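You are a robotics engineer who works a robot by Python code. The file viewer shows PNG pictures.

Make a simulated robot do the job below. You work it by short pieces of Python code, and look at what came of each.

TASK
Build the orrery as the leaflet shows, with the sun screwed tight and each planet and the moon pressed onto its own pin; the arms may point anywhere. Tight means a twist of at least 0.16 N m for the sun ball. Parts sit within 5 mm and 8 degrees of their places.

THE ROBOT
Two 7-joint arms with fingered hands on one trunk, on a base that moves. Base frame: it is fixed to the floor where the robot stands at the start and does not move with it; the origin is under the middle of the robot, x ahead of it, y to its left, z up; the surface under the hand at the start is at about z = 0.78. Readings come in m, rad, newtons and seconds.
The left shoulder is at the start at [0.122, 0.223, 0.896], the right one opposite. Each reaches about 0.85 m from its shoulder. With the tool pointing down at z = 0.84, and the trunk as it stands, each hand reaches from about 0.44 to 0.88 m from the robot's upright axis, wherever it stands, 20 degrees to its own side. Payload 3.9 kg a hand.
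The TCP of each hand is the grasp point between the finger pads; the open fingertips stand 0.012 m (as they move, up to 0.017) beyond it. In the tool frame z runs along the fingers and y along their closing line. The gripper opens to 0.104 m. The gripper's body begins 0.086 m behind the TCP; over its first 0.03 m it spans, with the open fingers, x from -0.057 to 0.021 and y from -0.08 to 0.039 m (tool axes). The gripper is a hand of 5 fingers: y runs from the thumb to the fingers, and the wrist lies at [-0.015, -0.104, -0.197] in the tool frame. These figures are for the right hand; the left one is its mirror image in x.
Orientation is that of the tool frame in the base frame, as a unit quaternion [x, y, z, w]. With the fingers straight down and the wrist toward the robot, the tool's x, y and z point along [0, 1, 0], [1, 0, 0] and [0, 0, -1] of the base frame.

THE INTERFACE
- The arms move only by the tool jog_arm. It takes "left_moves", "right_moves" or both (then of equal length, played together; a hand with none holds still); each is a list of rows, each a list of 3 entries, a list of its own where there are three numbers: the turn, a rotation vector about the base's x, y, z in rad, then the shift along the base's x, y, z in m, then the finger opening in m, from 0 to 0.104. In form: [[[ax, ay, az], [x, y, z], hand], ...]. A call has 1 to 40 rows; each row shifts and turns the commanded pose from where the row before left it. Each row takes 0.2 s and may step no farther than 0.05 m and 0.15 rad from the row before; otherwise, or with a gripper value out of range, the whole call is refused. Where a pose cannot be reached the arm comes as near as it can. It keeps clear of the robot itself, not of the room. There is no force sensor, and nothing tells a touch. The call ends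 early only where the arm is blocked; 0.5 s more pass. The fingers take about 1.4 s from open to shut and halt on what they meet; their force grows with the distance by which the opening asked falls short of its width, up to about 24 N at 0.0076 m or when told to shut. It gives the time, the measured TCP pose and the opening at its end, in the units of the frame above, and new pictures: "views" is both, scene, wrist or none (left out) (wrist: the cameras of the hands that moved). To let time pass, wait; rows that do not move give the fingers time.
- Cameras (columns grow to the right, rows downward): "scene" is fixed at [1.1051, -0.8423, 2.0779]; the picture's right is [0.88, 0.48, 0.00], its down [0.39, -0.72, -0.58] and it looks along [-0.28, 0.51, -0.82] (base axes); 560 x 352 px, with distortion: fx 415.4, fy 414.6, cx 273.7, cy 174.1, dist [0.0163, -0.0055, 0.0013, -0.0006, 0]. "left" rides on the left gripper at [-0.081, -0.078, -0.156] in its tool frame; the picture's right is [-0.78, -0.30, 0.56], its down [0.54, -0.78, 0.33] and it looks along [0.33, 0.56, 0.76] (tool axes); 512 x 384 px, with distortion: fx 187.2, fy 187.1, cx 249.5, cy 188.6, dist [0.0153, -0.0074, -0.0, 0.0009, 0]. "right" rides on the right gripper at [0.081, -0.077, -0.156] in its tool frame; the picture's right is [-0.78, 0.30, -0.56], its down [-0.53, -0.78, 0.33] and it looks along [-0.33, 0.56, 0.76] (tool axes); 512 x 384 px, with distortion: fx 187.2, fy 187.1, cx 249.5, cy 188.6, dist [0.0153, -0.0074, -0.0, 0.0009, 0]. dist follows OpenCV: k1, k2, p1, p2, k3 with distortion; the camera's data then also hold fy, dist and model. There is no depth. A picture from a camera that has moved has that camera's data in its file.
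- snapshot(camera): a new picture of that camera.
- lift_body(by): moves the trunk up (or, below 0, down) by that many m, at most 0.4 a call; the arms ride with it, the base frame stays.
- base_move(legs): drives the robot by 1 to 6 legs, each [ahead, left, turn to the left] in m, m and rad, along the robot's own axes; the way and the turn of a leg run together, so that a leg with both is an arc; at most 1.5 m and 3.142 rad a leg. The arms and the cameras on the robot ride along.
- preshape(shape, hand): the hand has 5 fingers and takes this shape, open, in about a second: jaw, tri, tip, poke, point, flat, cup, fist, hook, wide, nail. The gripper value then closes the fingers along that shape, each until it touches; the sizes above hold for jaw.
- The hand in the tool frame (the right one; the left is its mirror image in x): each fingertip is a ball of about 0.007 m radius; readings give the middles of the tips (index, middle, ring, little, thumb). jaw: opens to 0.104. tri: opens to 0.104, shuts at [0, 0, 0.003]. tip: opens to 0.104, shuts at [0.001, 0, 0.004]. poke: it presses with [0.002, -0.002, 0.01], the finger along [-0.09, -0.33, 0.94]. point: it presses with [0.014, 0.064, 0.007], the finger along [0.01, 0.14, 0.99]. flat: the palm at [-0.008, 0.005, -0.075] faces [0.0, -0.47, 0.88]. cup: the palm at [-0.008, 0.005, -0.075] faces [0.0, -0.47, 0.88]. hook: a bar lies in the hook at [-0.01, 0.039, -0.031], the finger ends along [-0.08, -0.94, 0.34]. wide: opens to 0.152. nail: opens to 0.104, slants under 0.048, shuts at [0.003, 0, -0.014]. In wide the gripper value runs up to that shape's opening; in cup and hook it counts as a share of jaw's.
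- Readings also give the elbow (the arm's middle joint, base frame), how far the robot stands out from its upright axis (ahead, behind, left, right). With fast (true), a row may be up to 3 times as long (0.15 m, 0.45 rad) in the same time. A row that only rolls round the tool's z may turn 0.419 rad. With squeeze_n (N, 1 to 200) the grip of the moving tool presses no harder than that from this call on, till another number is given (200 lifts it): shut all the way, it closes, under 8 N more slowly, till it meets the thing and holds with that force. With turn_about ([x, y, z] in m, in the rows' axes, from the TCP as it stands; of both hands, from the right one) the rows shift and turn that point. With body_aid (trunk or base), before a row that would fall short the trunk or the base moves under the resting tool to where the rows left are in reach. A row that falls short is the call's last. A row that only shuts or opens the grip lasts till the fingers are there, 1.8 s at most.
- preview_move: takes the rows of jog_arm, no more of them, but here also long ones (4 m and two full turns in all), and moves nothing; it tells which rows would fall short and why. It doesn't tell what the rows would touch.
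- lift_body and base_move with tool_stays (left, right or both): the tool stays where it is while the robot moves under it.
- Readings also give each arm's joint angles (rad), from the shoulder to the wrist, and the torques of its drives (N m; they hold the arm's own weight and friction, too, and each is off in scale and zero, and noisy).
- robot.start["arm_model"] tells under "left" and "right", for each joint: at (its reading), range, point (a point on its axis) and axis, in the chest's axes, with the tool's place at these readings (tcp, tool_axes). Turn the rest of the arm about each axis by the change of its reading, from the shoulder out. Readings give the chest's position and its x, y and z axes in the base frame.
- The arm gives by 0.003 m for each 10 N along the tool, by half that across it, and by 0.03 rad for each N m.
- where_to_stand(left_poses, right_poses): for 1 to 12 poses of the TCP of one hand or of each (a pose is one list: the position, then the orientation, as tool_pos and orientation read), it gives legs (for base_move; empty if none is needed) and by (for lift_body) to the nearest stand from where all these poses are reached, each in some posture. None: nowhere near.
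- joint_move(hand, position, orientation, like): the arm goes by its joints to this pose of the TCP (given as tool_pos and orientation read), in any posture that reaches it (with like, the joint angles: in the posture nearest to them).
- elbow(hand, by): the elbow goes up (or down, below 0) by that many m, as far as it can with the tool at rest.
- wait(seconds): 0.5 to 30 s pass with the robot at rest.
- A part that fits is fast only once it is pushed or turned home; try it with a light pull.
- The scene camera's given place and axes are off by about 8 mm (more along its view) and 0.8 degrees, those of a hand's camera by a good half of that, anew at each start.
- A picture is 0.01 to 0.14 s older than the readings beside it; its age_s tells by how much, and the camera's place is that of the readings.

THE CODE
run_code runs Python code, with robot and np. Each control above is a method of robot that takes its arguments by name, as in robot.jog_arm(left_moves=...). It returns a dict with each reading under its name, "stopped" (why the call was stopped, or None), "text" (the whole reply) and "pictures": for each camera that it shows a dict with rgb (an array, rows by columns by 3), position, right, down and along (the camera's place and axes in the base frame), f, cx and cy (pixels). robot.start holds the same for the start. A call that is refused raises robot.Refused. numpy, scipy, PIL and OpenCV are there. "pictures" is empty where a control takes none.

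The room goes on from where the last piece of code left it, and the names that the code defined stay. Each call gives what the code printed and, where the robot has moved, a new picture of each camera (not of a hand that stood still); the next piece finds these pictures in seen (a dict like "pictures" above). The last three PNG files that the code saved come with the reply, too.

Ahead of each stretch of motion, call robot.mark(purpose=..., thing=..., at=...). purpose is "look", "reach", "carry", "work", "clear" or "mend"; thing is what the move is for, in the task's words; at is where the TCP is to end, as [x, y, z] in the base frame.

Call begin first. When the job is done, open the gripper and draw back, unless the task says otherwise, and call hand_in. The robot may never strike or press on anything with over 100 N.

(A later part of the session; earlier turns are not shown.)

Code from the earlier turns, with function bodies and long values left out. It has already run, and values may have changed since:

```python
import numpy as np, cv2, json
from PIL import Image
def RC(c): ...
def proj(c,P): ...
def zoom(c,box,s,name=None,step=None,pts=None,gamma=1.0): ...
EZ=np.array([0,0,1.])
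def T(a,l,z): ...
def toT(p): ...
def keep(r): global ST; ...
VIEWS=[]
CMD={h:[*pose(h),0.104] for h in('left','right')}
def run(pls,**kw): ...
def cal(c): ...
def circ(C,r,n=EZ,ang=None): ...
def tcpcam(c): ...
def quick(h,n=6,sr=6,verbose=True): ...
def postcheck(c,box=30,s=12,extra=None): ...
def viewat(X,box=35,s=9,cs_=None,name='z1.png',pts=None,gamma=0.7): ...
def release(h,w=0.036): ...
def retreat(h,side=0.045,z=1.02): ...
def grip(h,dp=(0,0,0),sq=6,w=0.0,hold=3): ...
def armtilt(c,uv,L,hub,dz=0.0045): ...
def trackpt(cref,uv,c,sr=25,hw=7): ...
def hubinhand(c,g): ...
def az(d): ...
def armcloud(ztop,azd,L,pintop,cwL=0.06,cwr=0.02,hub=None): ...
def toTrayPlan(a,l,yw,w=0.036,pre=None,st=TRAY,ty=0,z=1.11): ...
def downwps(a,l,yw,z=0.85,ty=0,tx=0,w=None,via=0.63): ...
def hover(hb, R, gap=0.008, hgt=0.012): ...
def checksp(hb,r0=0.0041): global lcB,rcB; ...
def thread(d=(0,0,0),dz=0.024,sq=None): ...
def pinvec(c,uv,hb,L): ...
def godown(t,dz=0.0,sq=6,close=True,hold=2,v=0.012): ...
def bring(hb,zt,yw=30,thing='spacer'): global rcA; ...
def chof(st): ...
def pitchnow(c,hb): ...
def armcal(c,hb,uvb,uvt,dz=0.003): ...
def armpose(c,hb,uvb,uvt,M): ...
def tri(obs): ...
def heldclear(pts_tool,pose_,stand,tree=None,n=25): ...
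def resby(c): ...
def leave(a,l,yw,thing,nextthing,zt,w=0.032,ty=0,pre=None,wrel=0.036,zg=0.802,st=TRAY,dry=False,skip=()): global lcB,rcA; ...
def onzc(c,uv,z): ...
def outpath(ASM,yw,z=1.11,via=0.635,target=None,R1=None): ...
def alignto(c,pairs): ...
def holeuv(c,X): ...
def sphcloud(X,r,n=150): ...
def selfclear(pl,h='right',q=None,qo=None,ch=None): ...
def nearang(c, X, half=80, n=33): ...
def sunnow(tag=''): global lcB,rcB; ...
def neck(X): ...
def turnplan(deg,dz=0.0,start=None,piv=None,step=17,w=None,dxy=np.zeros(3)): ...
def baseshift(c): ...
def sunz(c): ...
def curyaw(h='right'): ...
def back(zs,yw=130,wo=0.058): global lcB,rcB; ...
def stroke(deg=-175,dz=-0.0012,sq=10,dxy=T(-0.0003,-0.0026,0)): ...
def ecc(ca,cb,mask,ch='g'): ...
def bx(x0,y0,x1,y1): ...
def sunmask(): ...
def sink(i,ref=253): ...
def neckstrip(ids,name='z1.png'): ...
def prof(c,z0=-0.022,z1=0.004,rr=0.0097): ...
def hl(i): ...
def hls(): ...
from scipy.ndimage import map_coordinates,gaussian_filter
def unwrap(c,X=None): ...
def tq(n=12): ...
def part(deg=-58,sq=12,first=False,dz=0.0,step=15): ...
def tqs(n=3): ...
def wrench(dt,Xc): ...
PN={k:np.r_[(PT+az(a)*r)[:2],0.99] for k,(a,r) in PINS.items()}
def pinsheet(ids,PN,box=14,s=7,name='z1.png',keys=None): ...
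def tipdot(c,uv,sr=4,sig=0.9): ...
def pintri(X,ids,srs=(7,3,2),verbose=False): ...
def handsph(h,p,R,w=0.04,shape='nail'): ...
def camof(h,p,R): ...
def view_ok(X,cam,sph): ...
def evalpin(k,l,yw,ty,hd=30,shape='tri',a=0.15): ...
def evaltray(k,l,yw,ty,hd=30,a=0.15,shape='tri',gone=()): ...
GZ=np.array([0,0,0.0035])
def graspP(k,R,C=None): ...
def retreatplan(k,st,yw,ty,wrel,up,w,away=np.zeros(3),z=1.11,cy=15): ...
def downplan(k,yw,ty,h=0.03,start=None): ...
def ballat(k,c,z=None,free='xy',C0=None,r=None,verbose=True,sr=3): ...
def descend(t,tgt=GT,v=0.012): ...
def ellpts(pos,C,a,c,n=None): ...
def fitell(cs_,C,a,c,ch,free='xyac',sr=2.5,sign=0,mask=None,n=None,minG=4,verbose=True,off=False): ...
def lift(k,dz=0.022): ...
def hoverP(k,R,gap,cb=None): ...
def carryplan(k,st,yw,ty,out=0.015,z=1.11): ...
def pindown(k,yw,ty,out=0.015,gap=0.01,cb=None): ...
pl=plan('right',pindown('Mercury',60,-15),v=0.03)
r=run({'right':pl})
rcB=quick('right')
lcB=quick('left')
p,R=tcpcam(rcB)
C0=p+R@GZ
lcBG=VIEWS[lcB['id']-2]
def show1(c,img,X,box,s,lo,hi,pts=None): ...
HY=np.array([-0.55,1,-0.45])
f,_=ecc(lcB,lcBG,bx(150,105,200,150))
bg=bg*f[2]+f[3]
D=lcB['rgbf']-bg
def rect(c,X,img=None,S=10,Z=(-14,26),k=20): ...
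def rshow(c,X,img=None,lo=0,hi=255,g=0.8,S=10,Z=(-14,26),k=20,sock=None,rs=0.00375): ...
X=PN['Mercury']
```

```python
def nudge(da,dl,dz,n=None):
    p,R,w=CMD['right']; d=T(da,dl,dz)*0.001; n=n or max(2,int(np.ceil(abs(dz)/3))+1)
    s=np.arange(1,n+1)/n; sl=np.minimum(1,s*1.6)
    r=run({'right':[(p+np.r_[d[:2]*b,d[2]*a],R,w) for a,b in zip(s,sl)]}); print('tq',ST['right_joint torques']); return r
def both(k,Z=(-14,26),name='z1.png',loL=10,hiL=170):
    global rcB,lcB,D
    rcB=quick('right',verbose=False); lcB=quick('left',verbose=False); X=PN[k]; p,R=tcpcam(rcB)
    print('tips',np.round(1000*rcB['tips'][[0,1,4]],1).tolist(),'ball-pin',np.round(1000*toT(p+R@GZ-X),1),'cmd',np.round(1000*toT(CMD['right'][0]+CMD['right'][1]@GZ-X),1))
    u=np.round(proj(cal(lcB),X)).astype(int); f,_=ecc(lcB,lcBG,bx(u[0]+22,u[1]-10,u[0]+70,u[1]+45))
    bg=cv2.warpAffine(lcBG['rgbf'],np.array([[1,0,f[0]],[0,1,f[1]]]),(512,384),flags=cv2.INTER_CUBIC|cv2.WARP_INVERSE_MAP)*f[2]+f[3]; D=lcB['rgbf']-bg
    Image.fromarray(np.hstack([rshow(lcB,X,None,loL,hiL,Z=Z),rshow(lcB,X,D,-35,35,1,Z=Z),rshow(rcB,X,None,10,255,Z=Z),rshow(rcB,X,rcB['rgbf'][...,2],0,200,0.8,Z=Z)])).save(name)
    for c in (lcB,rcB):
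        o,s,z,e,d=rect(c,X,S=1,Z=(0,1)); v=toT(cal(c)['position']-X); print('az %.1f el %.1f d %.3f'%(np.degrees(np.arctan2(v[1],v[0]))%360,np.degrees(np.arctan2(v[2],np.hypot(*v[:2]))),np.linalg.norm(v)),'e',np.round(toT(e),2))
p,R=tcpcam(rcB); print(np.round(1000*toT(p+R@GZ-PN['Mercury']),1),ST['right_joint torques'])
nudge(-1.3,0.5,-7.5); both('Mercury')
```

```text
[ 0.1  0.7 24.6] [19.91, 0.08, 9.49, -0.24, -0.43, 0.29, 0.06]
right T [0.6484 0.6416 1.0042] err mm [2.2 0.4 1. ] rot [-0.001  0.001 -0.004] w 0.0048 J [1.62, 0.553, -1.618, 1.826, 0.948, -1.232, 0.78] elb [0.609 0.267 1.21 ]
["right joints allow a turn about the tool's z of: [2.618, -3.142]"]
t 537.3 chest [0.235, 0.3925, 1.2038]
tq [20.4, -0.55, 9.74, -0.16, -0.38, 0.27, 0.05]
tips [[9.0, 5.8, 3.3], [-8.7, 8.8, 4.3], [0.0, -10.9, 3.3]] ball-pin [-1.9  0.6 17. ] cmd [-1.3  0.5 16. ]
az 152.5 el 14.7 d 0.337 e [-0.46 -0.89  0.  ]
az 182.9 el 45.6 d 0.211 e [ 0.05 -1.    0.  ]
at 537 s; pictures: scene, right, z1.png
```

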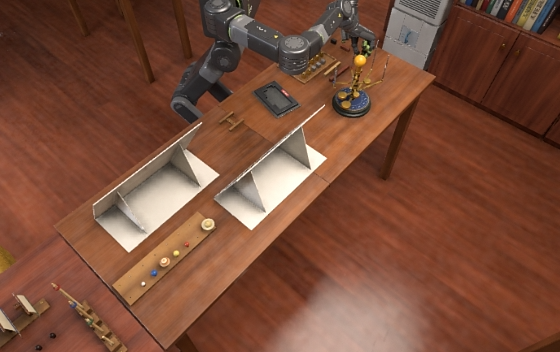

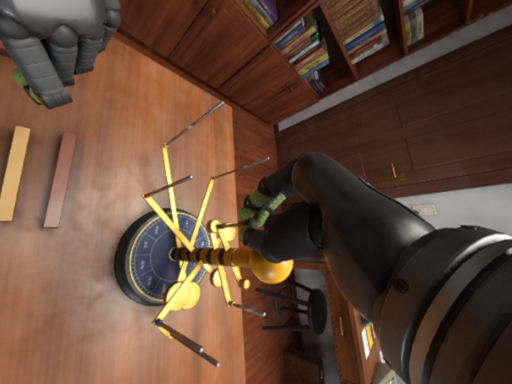

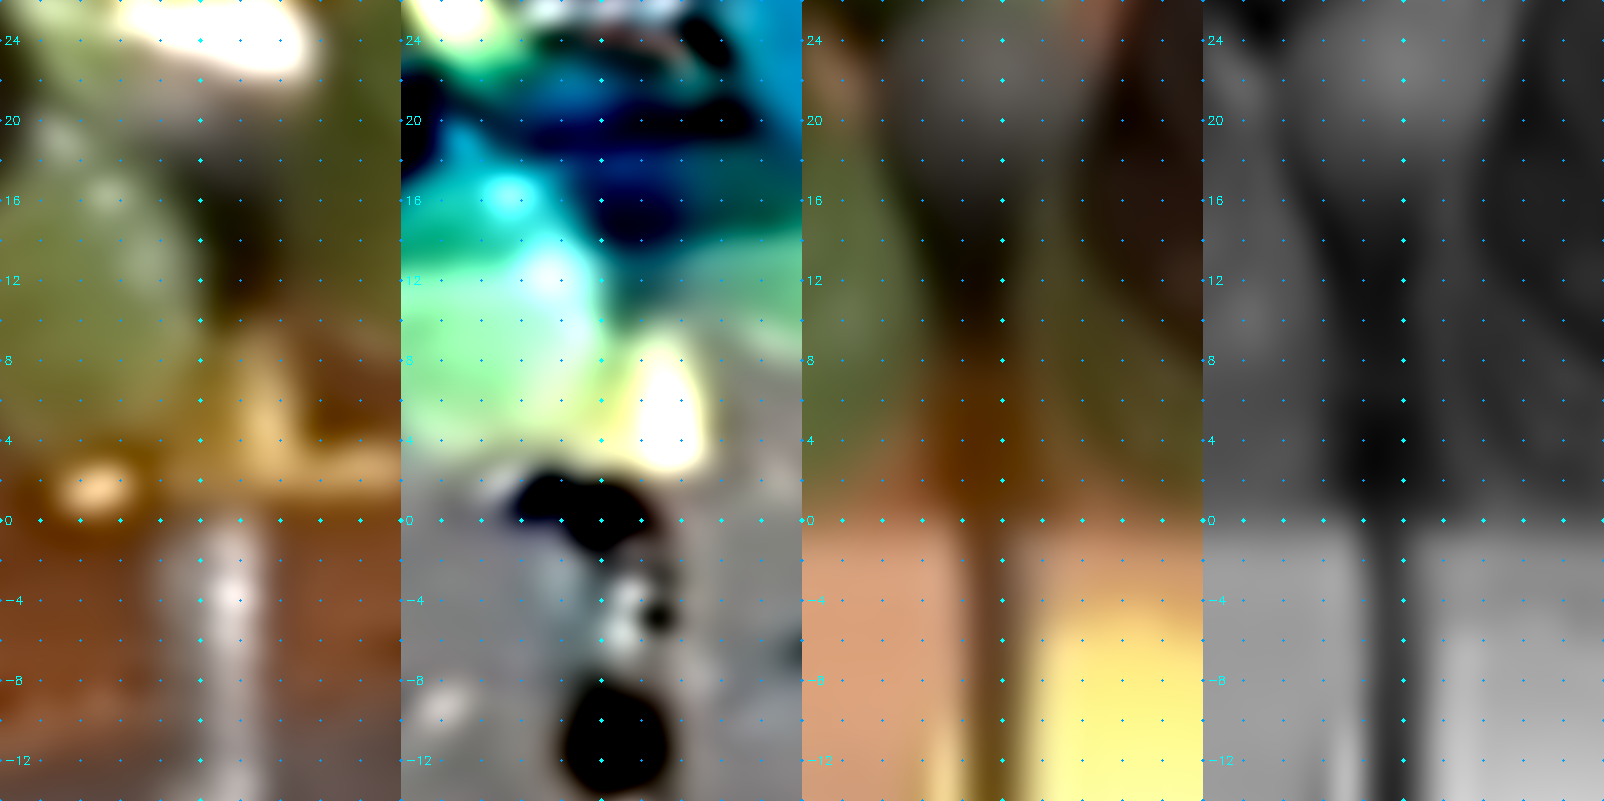

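```python
X=PN['Mercury']; Z=(-6,34)
def silh(c,C,r):
    v=C-cal(c)['position']; v/=np.linalg.norm(v); return circ(C,r,v)[0][::2]
C=X+[0,0,0.0158]; S0=X+[0,0,0.0023]
mk=lambda c:np.vstack([silh(c,C,0.0065),circ(S0,0.004)[0][::3]])
Image.fromarray(np.hstack([rshow(lcB,X,None,10,220,Z=Z,sock=mk(lcB)),rshow(lcB,X,lcB['rgbf']@np.array([-0.5,-0.5,1]),-45,5,1,Z=Z,sock=mk(lcB)),rshow(rcB,X,None,10,200,Z=Z,sock=mk(rcB)),rshow(rcB,X,rcB['rgbf']@np.array([-0.5,-0.5,1]),-45,5,1,Z=Z,sock=mk(rcB))])).save('z1.png')
```

```text
at 537 s; pictures: z1.png
```

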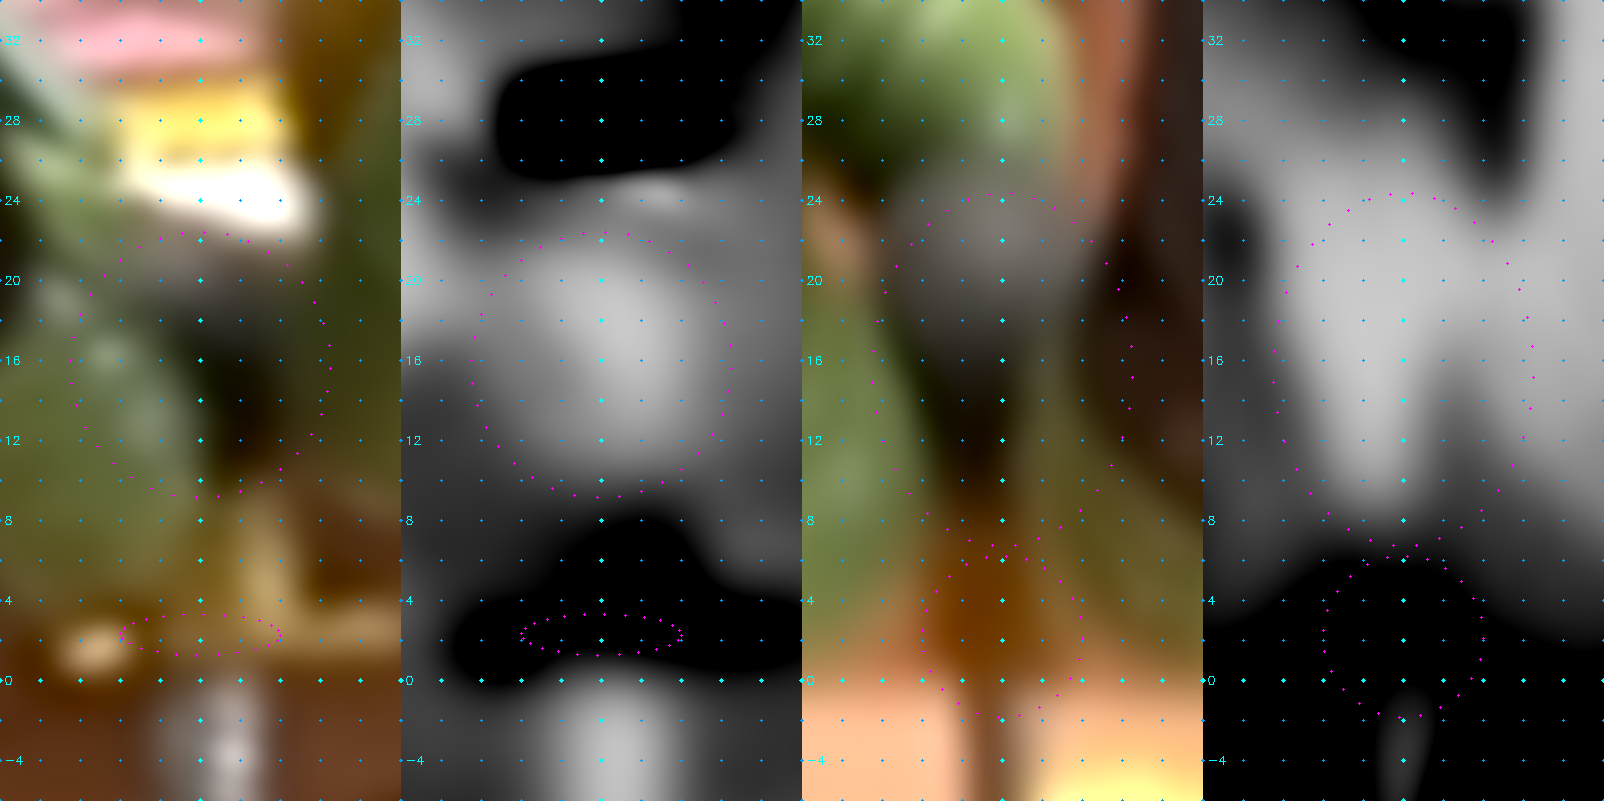

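```python
p,R,w=CMD['right']
r=run({'right':[(p+T(-0.0007,0.0001,-0.0008),R,w),(p+T(-0.0007,0.0001,-0.0022),R,w),(p+T(-0.0007,0.0001,-0.004),R,w)]}); print(ST['right_joint torques'])
both('Mercury',Z=(-10,30))
```

```text
right T [0.6475 0.6422 1.0012] err mm [1.9 0.9 2. ] rot [-0.001  0.001 -0.004] w 0.0048 J [1.613, 0.553, -1.621, 1.829, 0.939, -1.229, 0.787] elb [0.611 0.27  1.21 ]
["right joints allow a turn about the tool's z of: [2.618, -3.142]"]
t 538.3 chest [0.2349, 0.3927, 1.2038]
[19.36, 0.58, 8.92, -0.24, -0.35, 0.16, 0.06]
tips [[9.3, 7.4, 4.1], [-8.7, 8.8, 4.3], [0.0, -10.9, 3.3]] ball-pin [-2.4  0.2 13.1] cmd [-2.   0.6 12. ]
az 152.5 el 14.7 d 0.337 e [-0.46 -0.89  0.  ]
az 183.2 el 44.8 d 0.209 e [ 0.06 -1.    0.  ]
at 538 s; pictures: scene, right, z1.png
```

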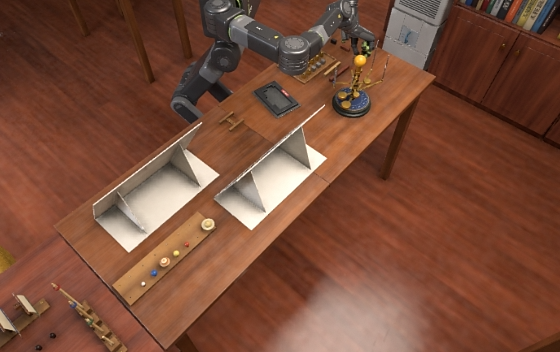

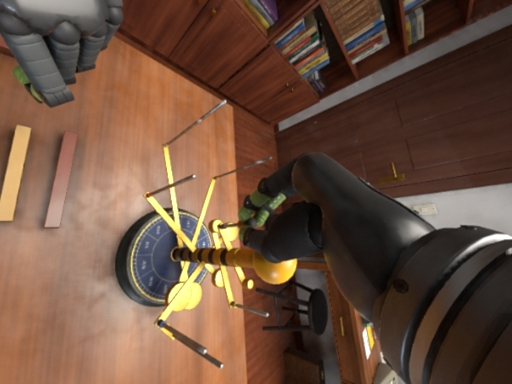

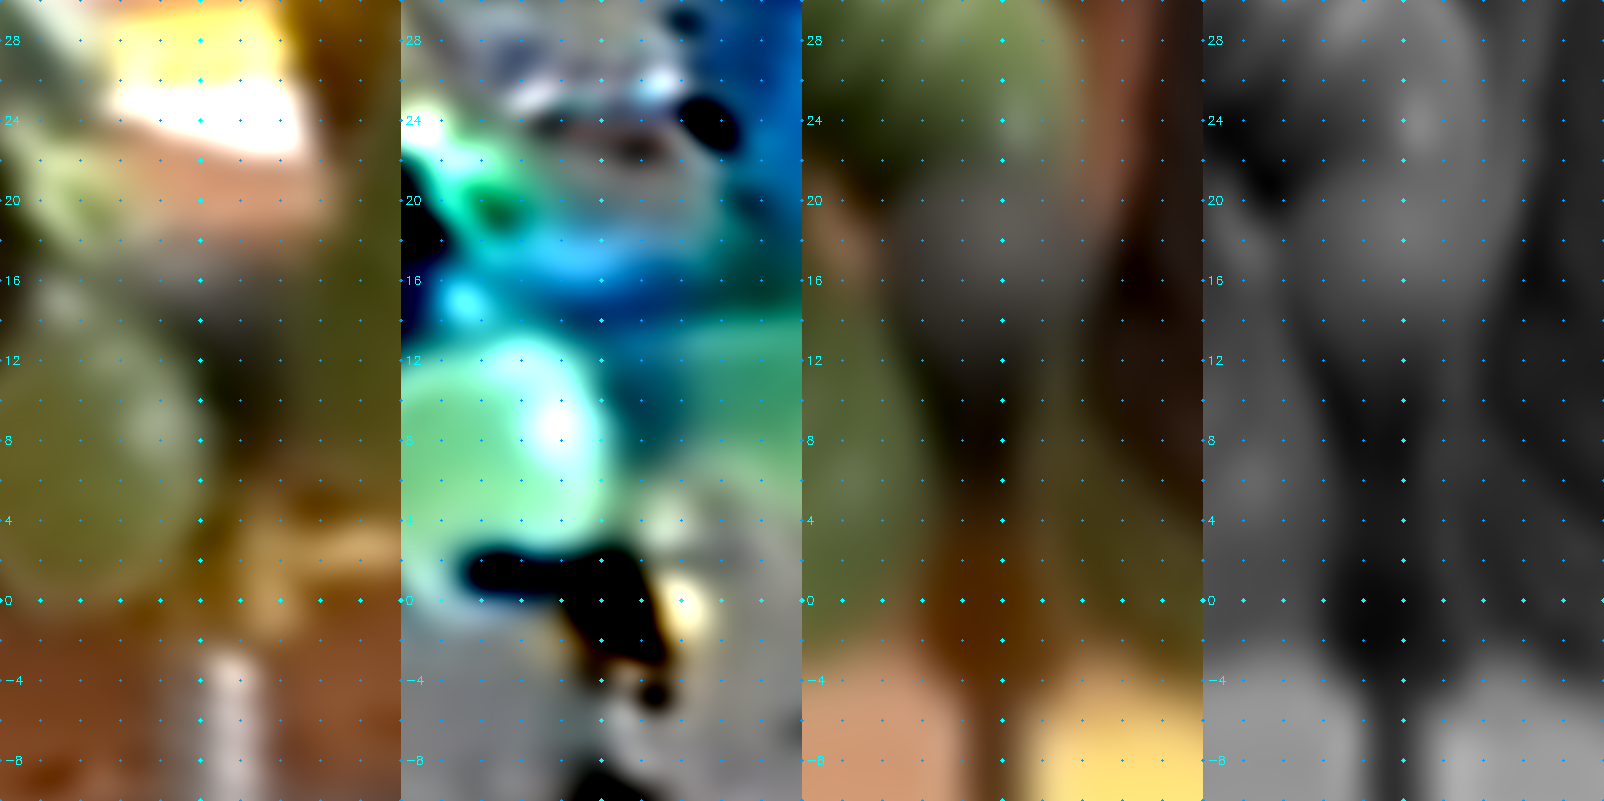

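```python
robot.mark(purpose='work',thing='Mercury',at=[float(x) for x in CMD['right'][0]-[0,0,0.007]])
nudge(0,0,-5,n=3); both('Mercury',Z=(-16,24))
```

```text
right T [0.648  0.6411 0.9969] err mm [ 2.5 -0.2  2.7] rot [-0.001  0.001 -0.004] w 0.0049 J [1.602, 0.555, -1.625, 1.829, 0.929, -1.223, 0.789] elb [0.608 0.269 1.206]
["right joints allow a turn about the tool's z of: [2.618, -3.142]"]
t 539.3 chest [0.2347, 0.3928, 1.2038]
tq [18.87, 0.59, 8.21, -0.66, -0.38, -0.05, 0.07]
tips [[9.3, 7.4, 4.1], [-8.7, 8.8, 4.3], [0.0, -10.9, 3.3]] ball-pin [-2.4  0.4  8.2] cmd [-2.   0.6  7. ]
az 152.5 el 14.7 d 0.337 e [-0.46 -0.89  0.  ]
az 182.9 el 43.8 d 0.205 e [ 0.05 -1.    0.  ]
at 539 s; pictures: scene, right, z1.png
```

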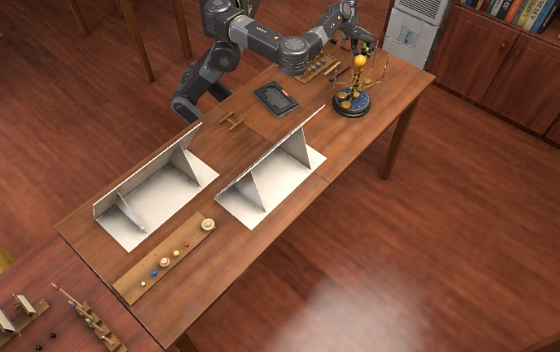

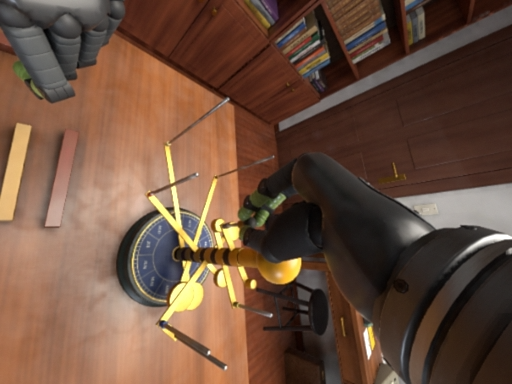

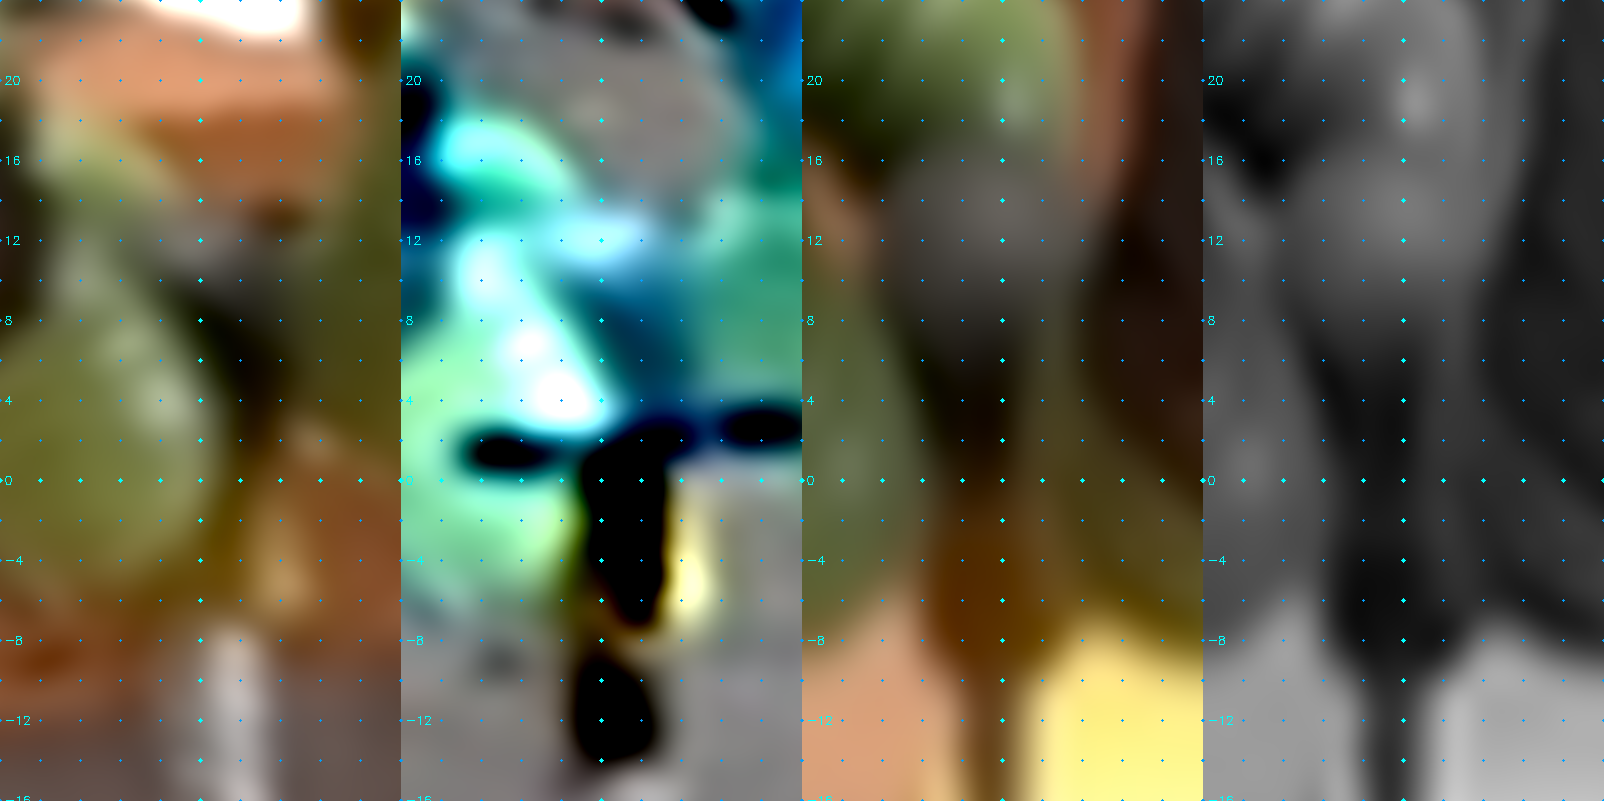

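```python
nudge(0,0,-3,n=2); both('Mercury',Z=(-16,24))
```

```text
right T [0.6455 0.6426 0.9942] err mm [-0.   1.4  3. ] rot [ 0.    -0.002 -0.003] w 0.0046 J [1.597, 0.553, -1.627, 1.831, 0.92, -1.223, 0.796] elb [0.604 0.269 1.207]
["right joints allow a turn about the tool's z of: [2.618, -3.142]"]
t 540.0 chest [0.2345, 0.3929, 1.2038]
tq [17.95, 0.53, 7.24, 0.18, -0.17, -0.26, 0.02]
tips [[9.3, 7.4, 4.1], [-8.7, 8.8, 4.3], [0.0, -10.9, 3.3]] ball-pin [-2.9  1.3  6.4] cmd [-2.   0.6  4. ]
az 152.5 el 14.7 d 0.337 e [-0.46 -0.89  0.  ]
az 182.6 el 43.2 d 0.204 e [ 0.05 -1.    0.  ]
at 540 s; pictures: scene, z1.png
```

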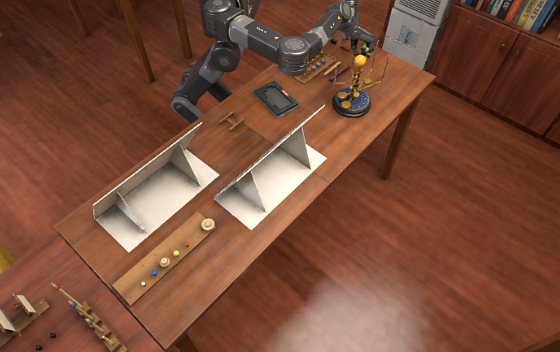

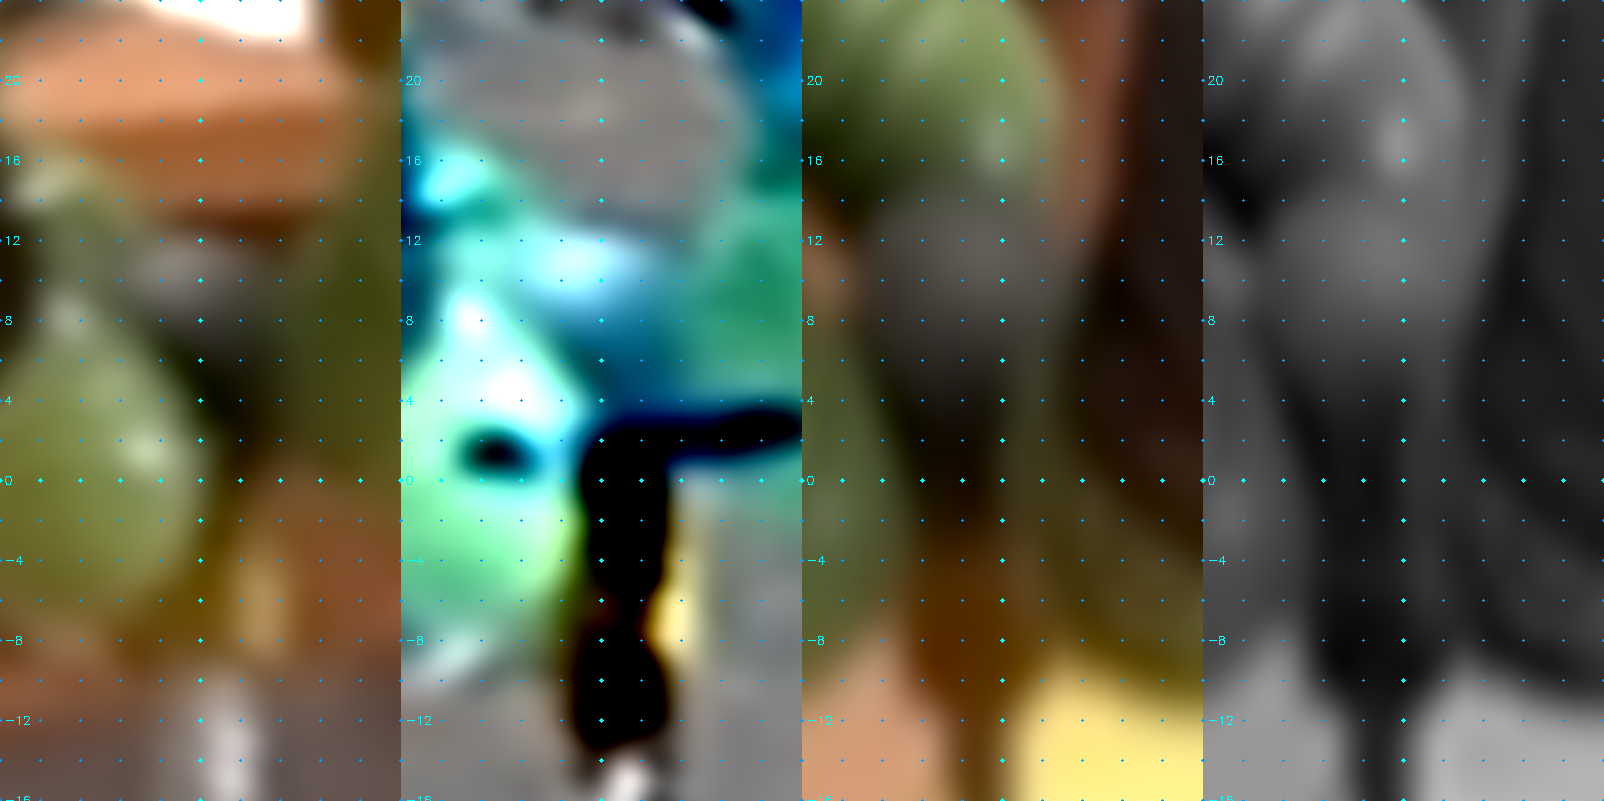

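```python
lcPrev=lcB; rcPrev=rcB
nudge(0.3,-0.3,-2.5,n=2); both('Mercury',Z=(-16,24))
```

```text
right T [0.647  0.6407 0.9932] err mm [ 1.2 -0.2  4.5] rot [ 0.005 -0.002 -0.003] w 0.0046 J [1.595, 0.552, -1.627, 1.826, 0.918, -1.218, 0.792] elb [0.608 0.272 1.203]
["right joints allow a turn about the tool's z of: [2.618, -3.142]"]
t 540.8 chest [0.2334, 0.3928, 1.2034]
tq [16.54, 1.11, 6.2, -0.37, -0.1, -0.25, -0.06]
tips [[9.3, 7.4, 4.1], [-8.1, 8.9, 3.5], [0.0, -10.9, 3.3]] ball-pin [-3.1  1.2  5.8] cmd [-1.7  0.3  1.5]
az 152.5 el 14.7 d 0.338 e [-0.46 -0.89  0.  ]
az 183.0 el 43.1 d 0.204 e [ 0.05 -1.    0.  ]
at 541 s; pictures: scene, z1.png
```

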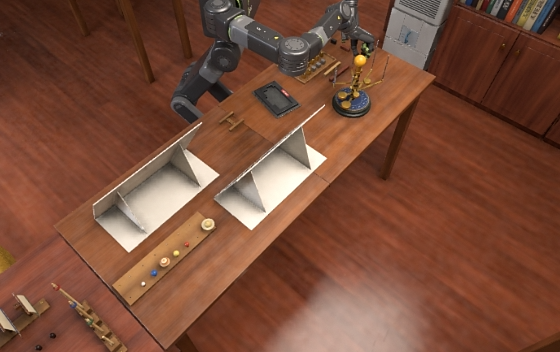

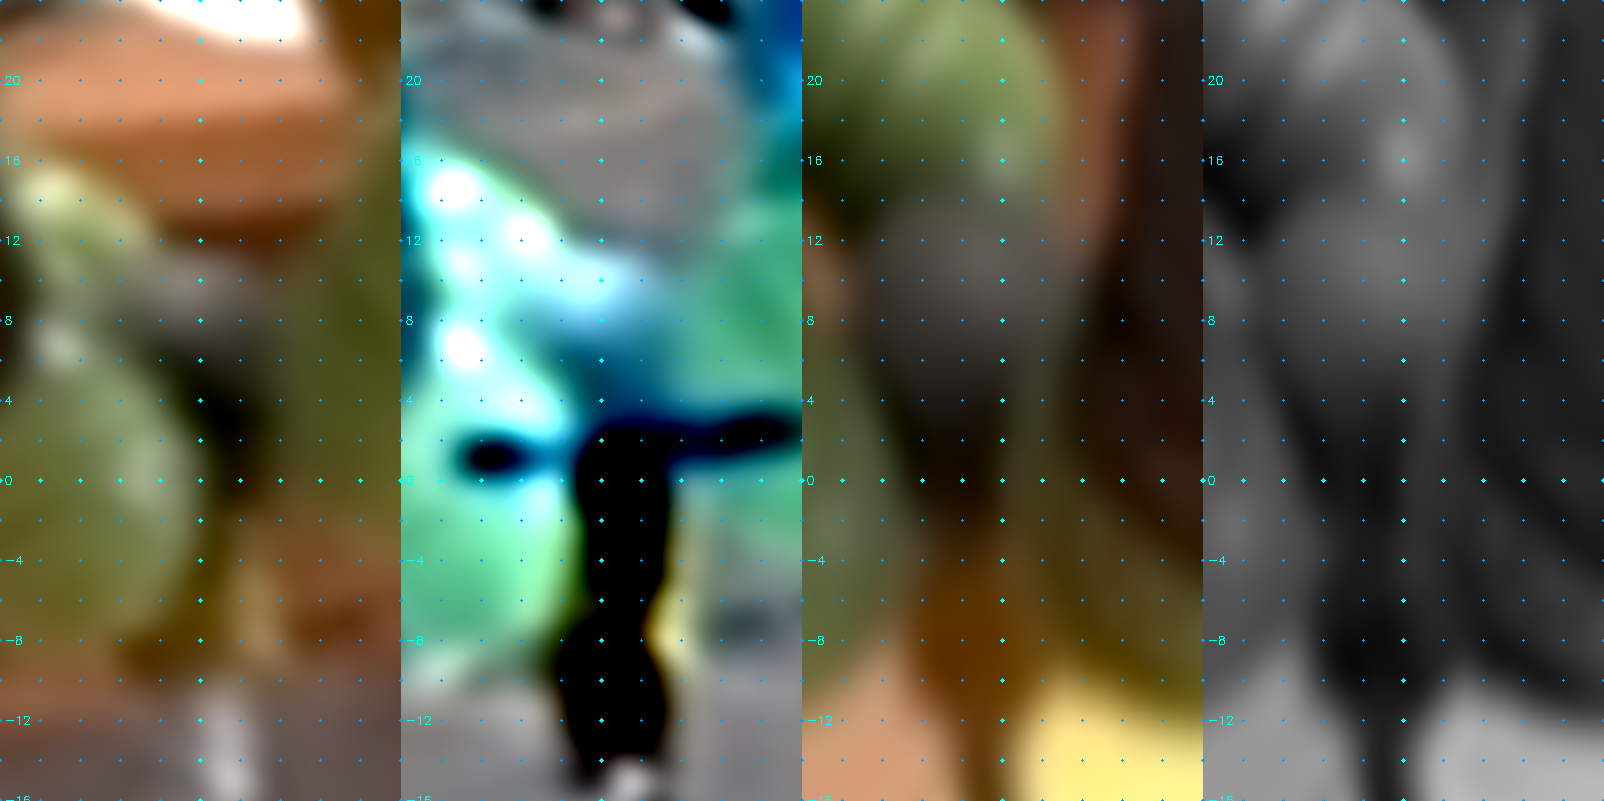

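```python
lcP2=lcB
nudge(0,0,-2.0,n=2); both('Mercury',Z=(-32,18))
X=PN['Mercury']
Image.fromarray(np.hstack([rshow(c,X,None,10,170,S=14,Z=(-36,18),k=14) for c in (lcBG,lcPrev,lcP2,lcB)])).save('z2.png')
```

```text
right T [0.6463 0.6417 0.9889] err mm [0.4 0.7 2.2] rot [ 0.001 -0.    -0.004] w 0.0045 J [1.588, 0.553, -1.63, 1.827, 0.911, -1.216, 0.796] elb [0.61  0.27  1.203]
["right joints allow a turn about the tool's z of: [2.618, -3.142]"]
t 541.6 chest [0.2344, 0.3948, 1.2039]
tq [19.15, 1.88, 8.2, 0.01, -0.41, -0.08, 0.04]
tips [[9.8, 5.1, 3.5], [-8.5, 9.4, 4.5], [-0.3, -10.1, 1.6]] ball-pin [-3.   0.7  1.5] cmd [-1.7  0.3 -0.5]
az 152.4 el 14.7 d 0.337 e [-0.46 -0.89  0.  ]
az 182.8 el 42.2 d 0.201 e [ 0.05 -1.    0.  ]
at 542 s; pictures: scene, right, z1.png, z2.png
```

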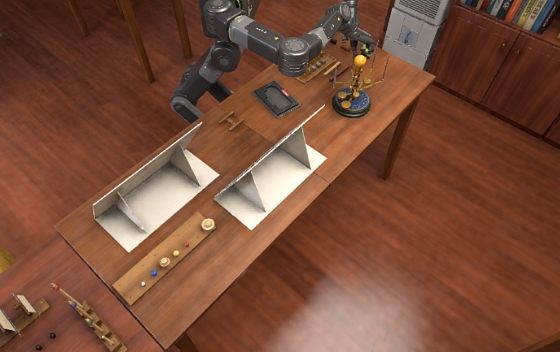

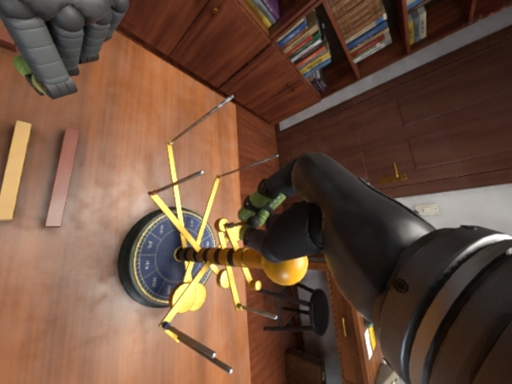

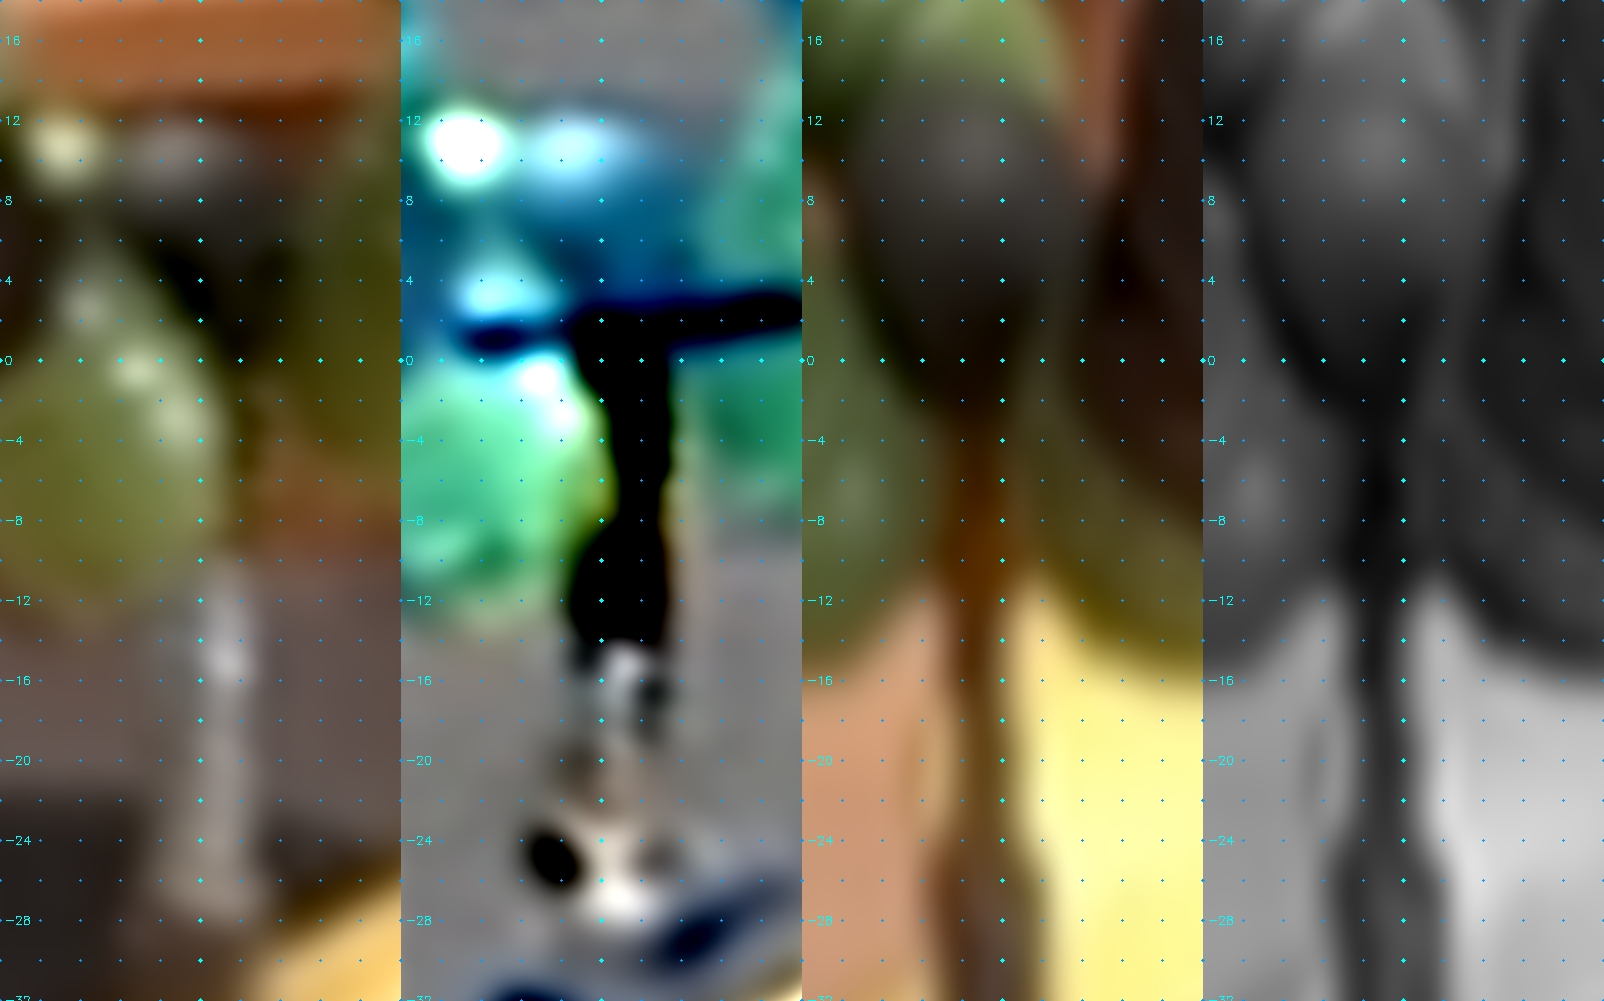

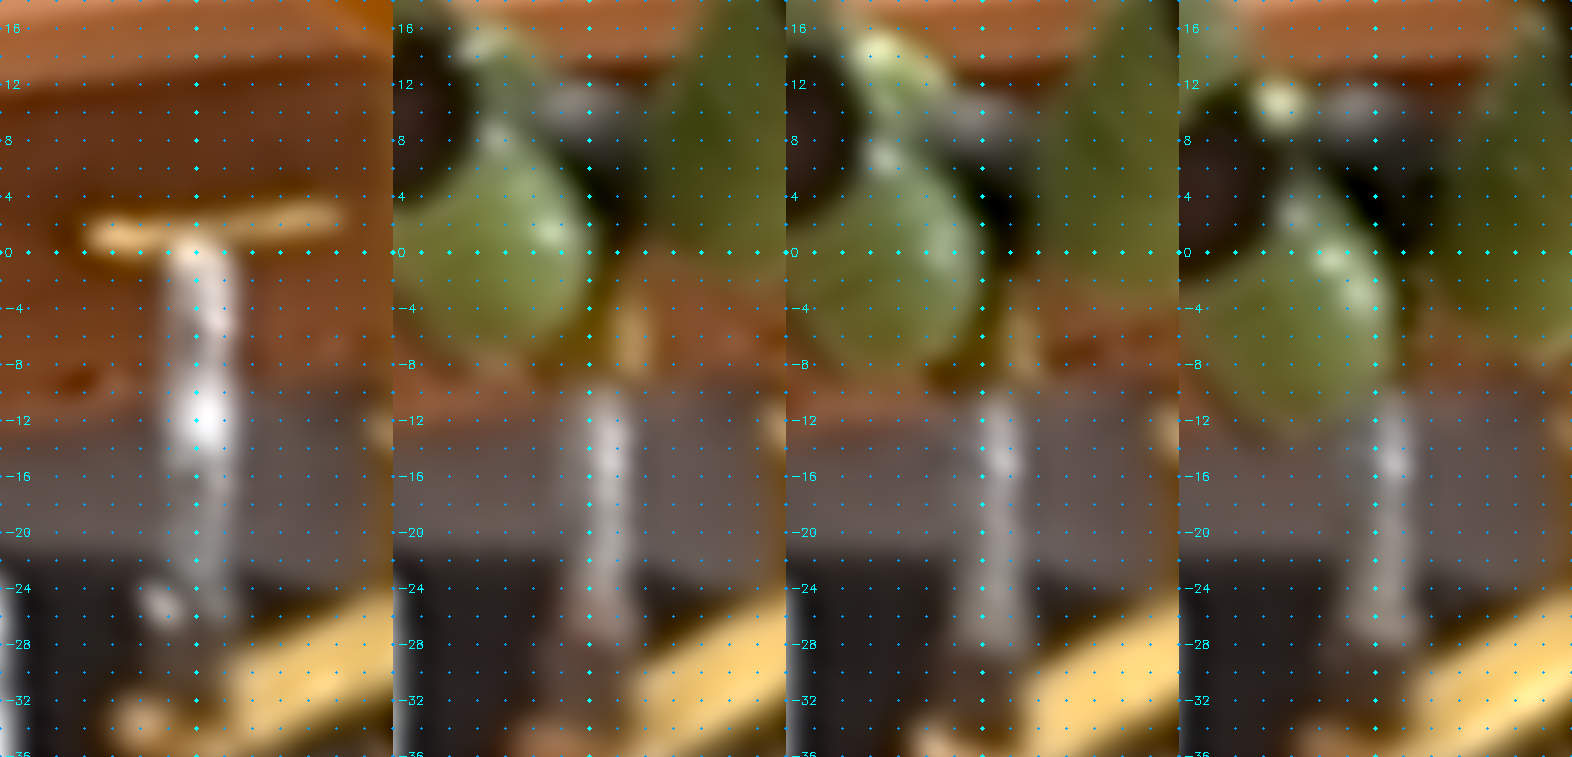

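```python
lcP3=lcB
nudge(0,0,3.5,n=2); both('Mercury',Z=(-32,18))
Image.fromarray(np.hstack([rshow(c,X,None,10,170,S=14,Z=(-40,18),k=14) for c in (lcBG,lcP2,lcP3,lcB)])).save('z1.png')
```

```text
right T [0.6473 0.6405 0.9909] err mm [ 1.4 -0.5  0.7] rot [ 0.001 -0.    -0.005] w 0.0038 J [1.593, 0.553, -1.627, 1.827, 0.918, -1.222, 0.794] elb [0.606 0.27  1.204]
["right joints allow a turn about the tool's z of: [2.618, -3.142]"]
t 543.0 chest [0.2347, 0.3944, 1.204]
tq [21.89, -1.08, 11.1, 0.52, -0.49, 0.44, 0.14]
tips [[8.9, 4.8, 4.5], [-8.5, 9.4, 4.5], [-0.3, -10.1, 1.6]] ball-pin [-2.1  0.3  3.1] cmd [-1.7  0.3  3. ]
az 152.5 el 14.7 d 0.337 e [-0.46 -0.89  0.  ]
az 182.8 el 42.8 d 0.201 e [ 0.05 -1.    0.  ]
at 543 s; pictures: scene, z1.png
```

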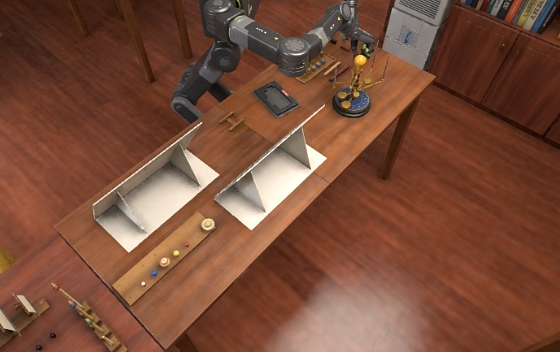

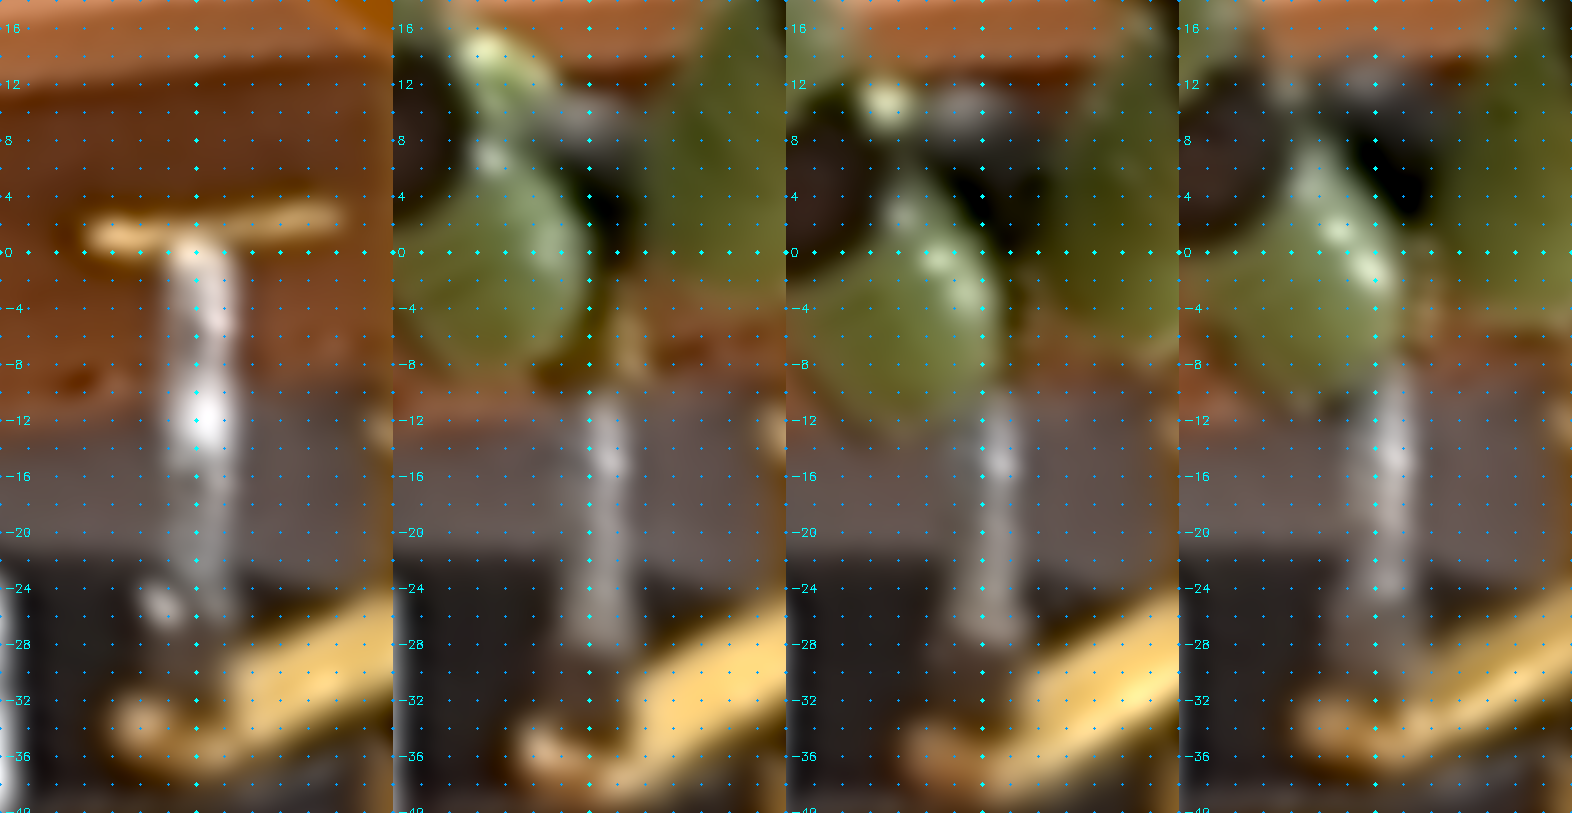

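```python
lcP4=lcB
nudge(0,0,2.0,n=2); both('Mercury',Z=(-32,18))
Image.fromarray(np.hstack([rshow(c,X,None,10,170,S=14,Z=(-40,18),k=14) for c in (lcBG,lcP3,lcP4,lcB)])).save('z1.png')
```

```text
right T [0.6475 0.6411 0.9923] err mm [1.7 0.1 0.1] rot [ 0.002  0.002 -0.005] w 0.0042 J [1.595, 0.555, -1.625, 1.829, 0.92, -1.223, 0.792] elb [0.61  0.269 1.204]
["right joints allow a turn about the tool's z of: [2.618, -3.142]"]
t 543.7 chest [0.2349, 0.3943, 1.2039]
tq [23.84, -0.06, 12.24, 0.5, -0.56, 0.52, 0.05]
tips [[8.9, 4.8, 4.5], [-8.5, 9.4, 4.5], [-0.3, -11.5, 3.7]] ball-pin [-2.1 -0.7  4.3] cmd [-1.7  0.3  5. ]
az 152.5 el 14.7 d 0.337 e [-0.46 -0.89  0.  ]
az 183.5 el 43.1 d 0.202 e [ 0.06 -1.    0.  ]
at 544 s; pictures: scene, z1.png
```

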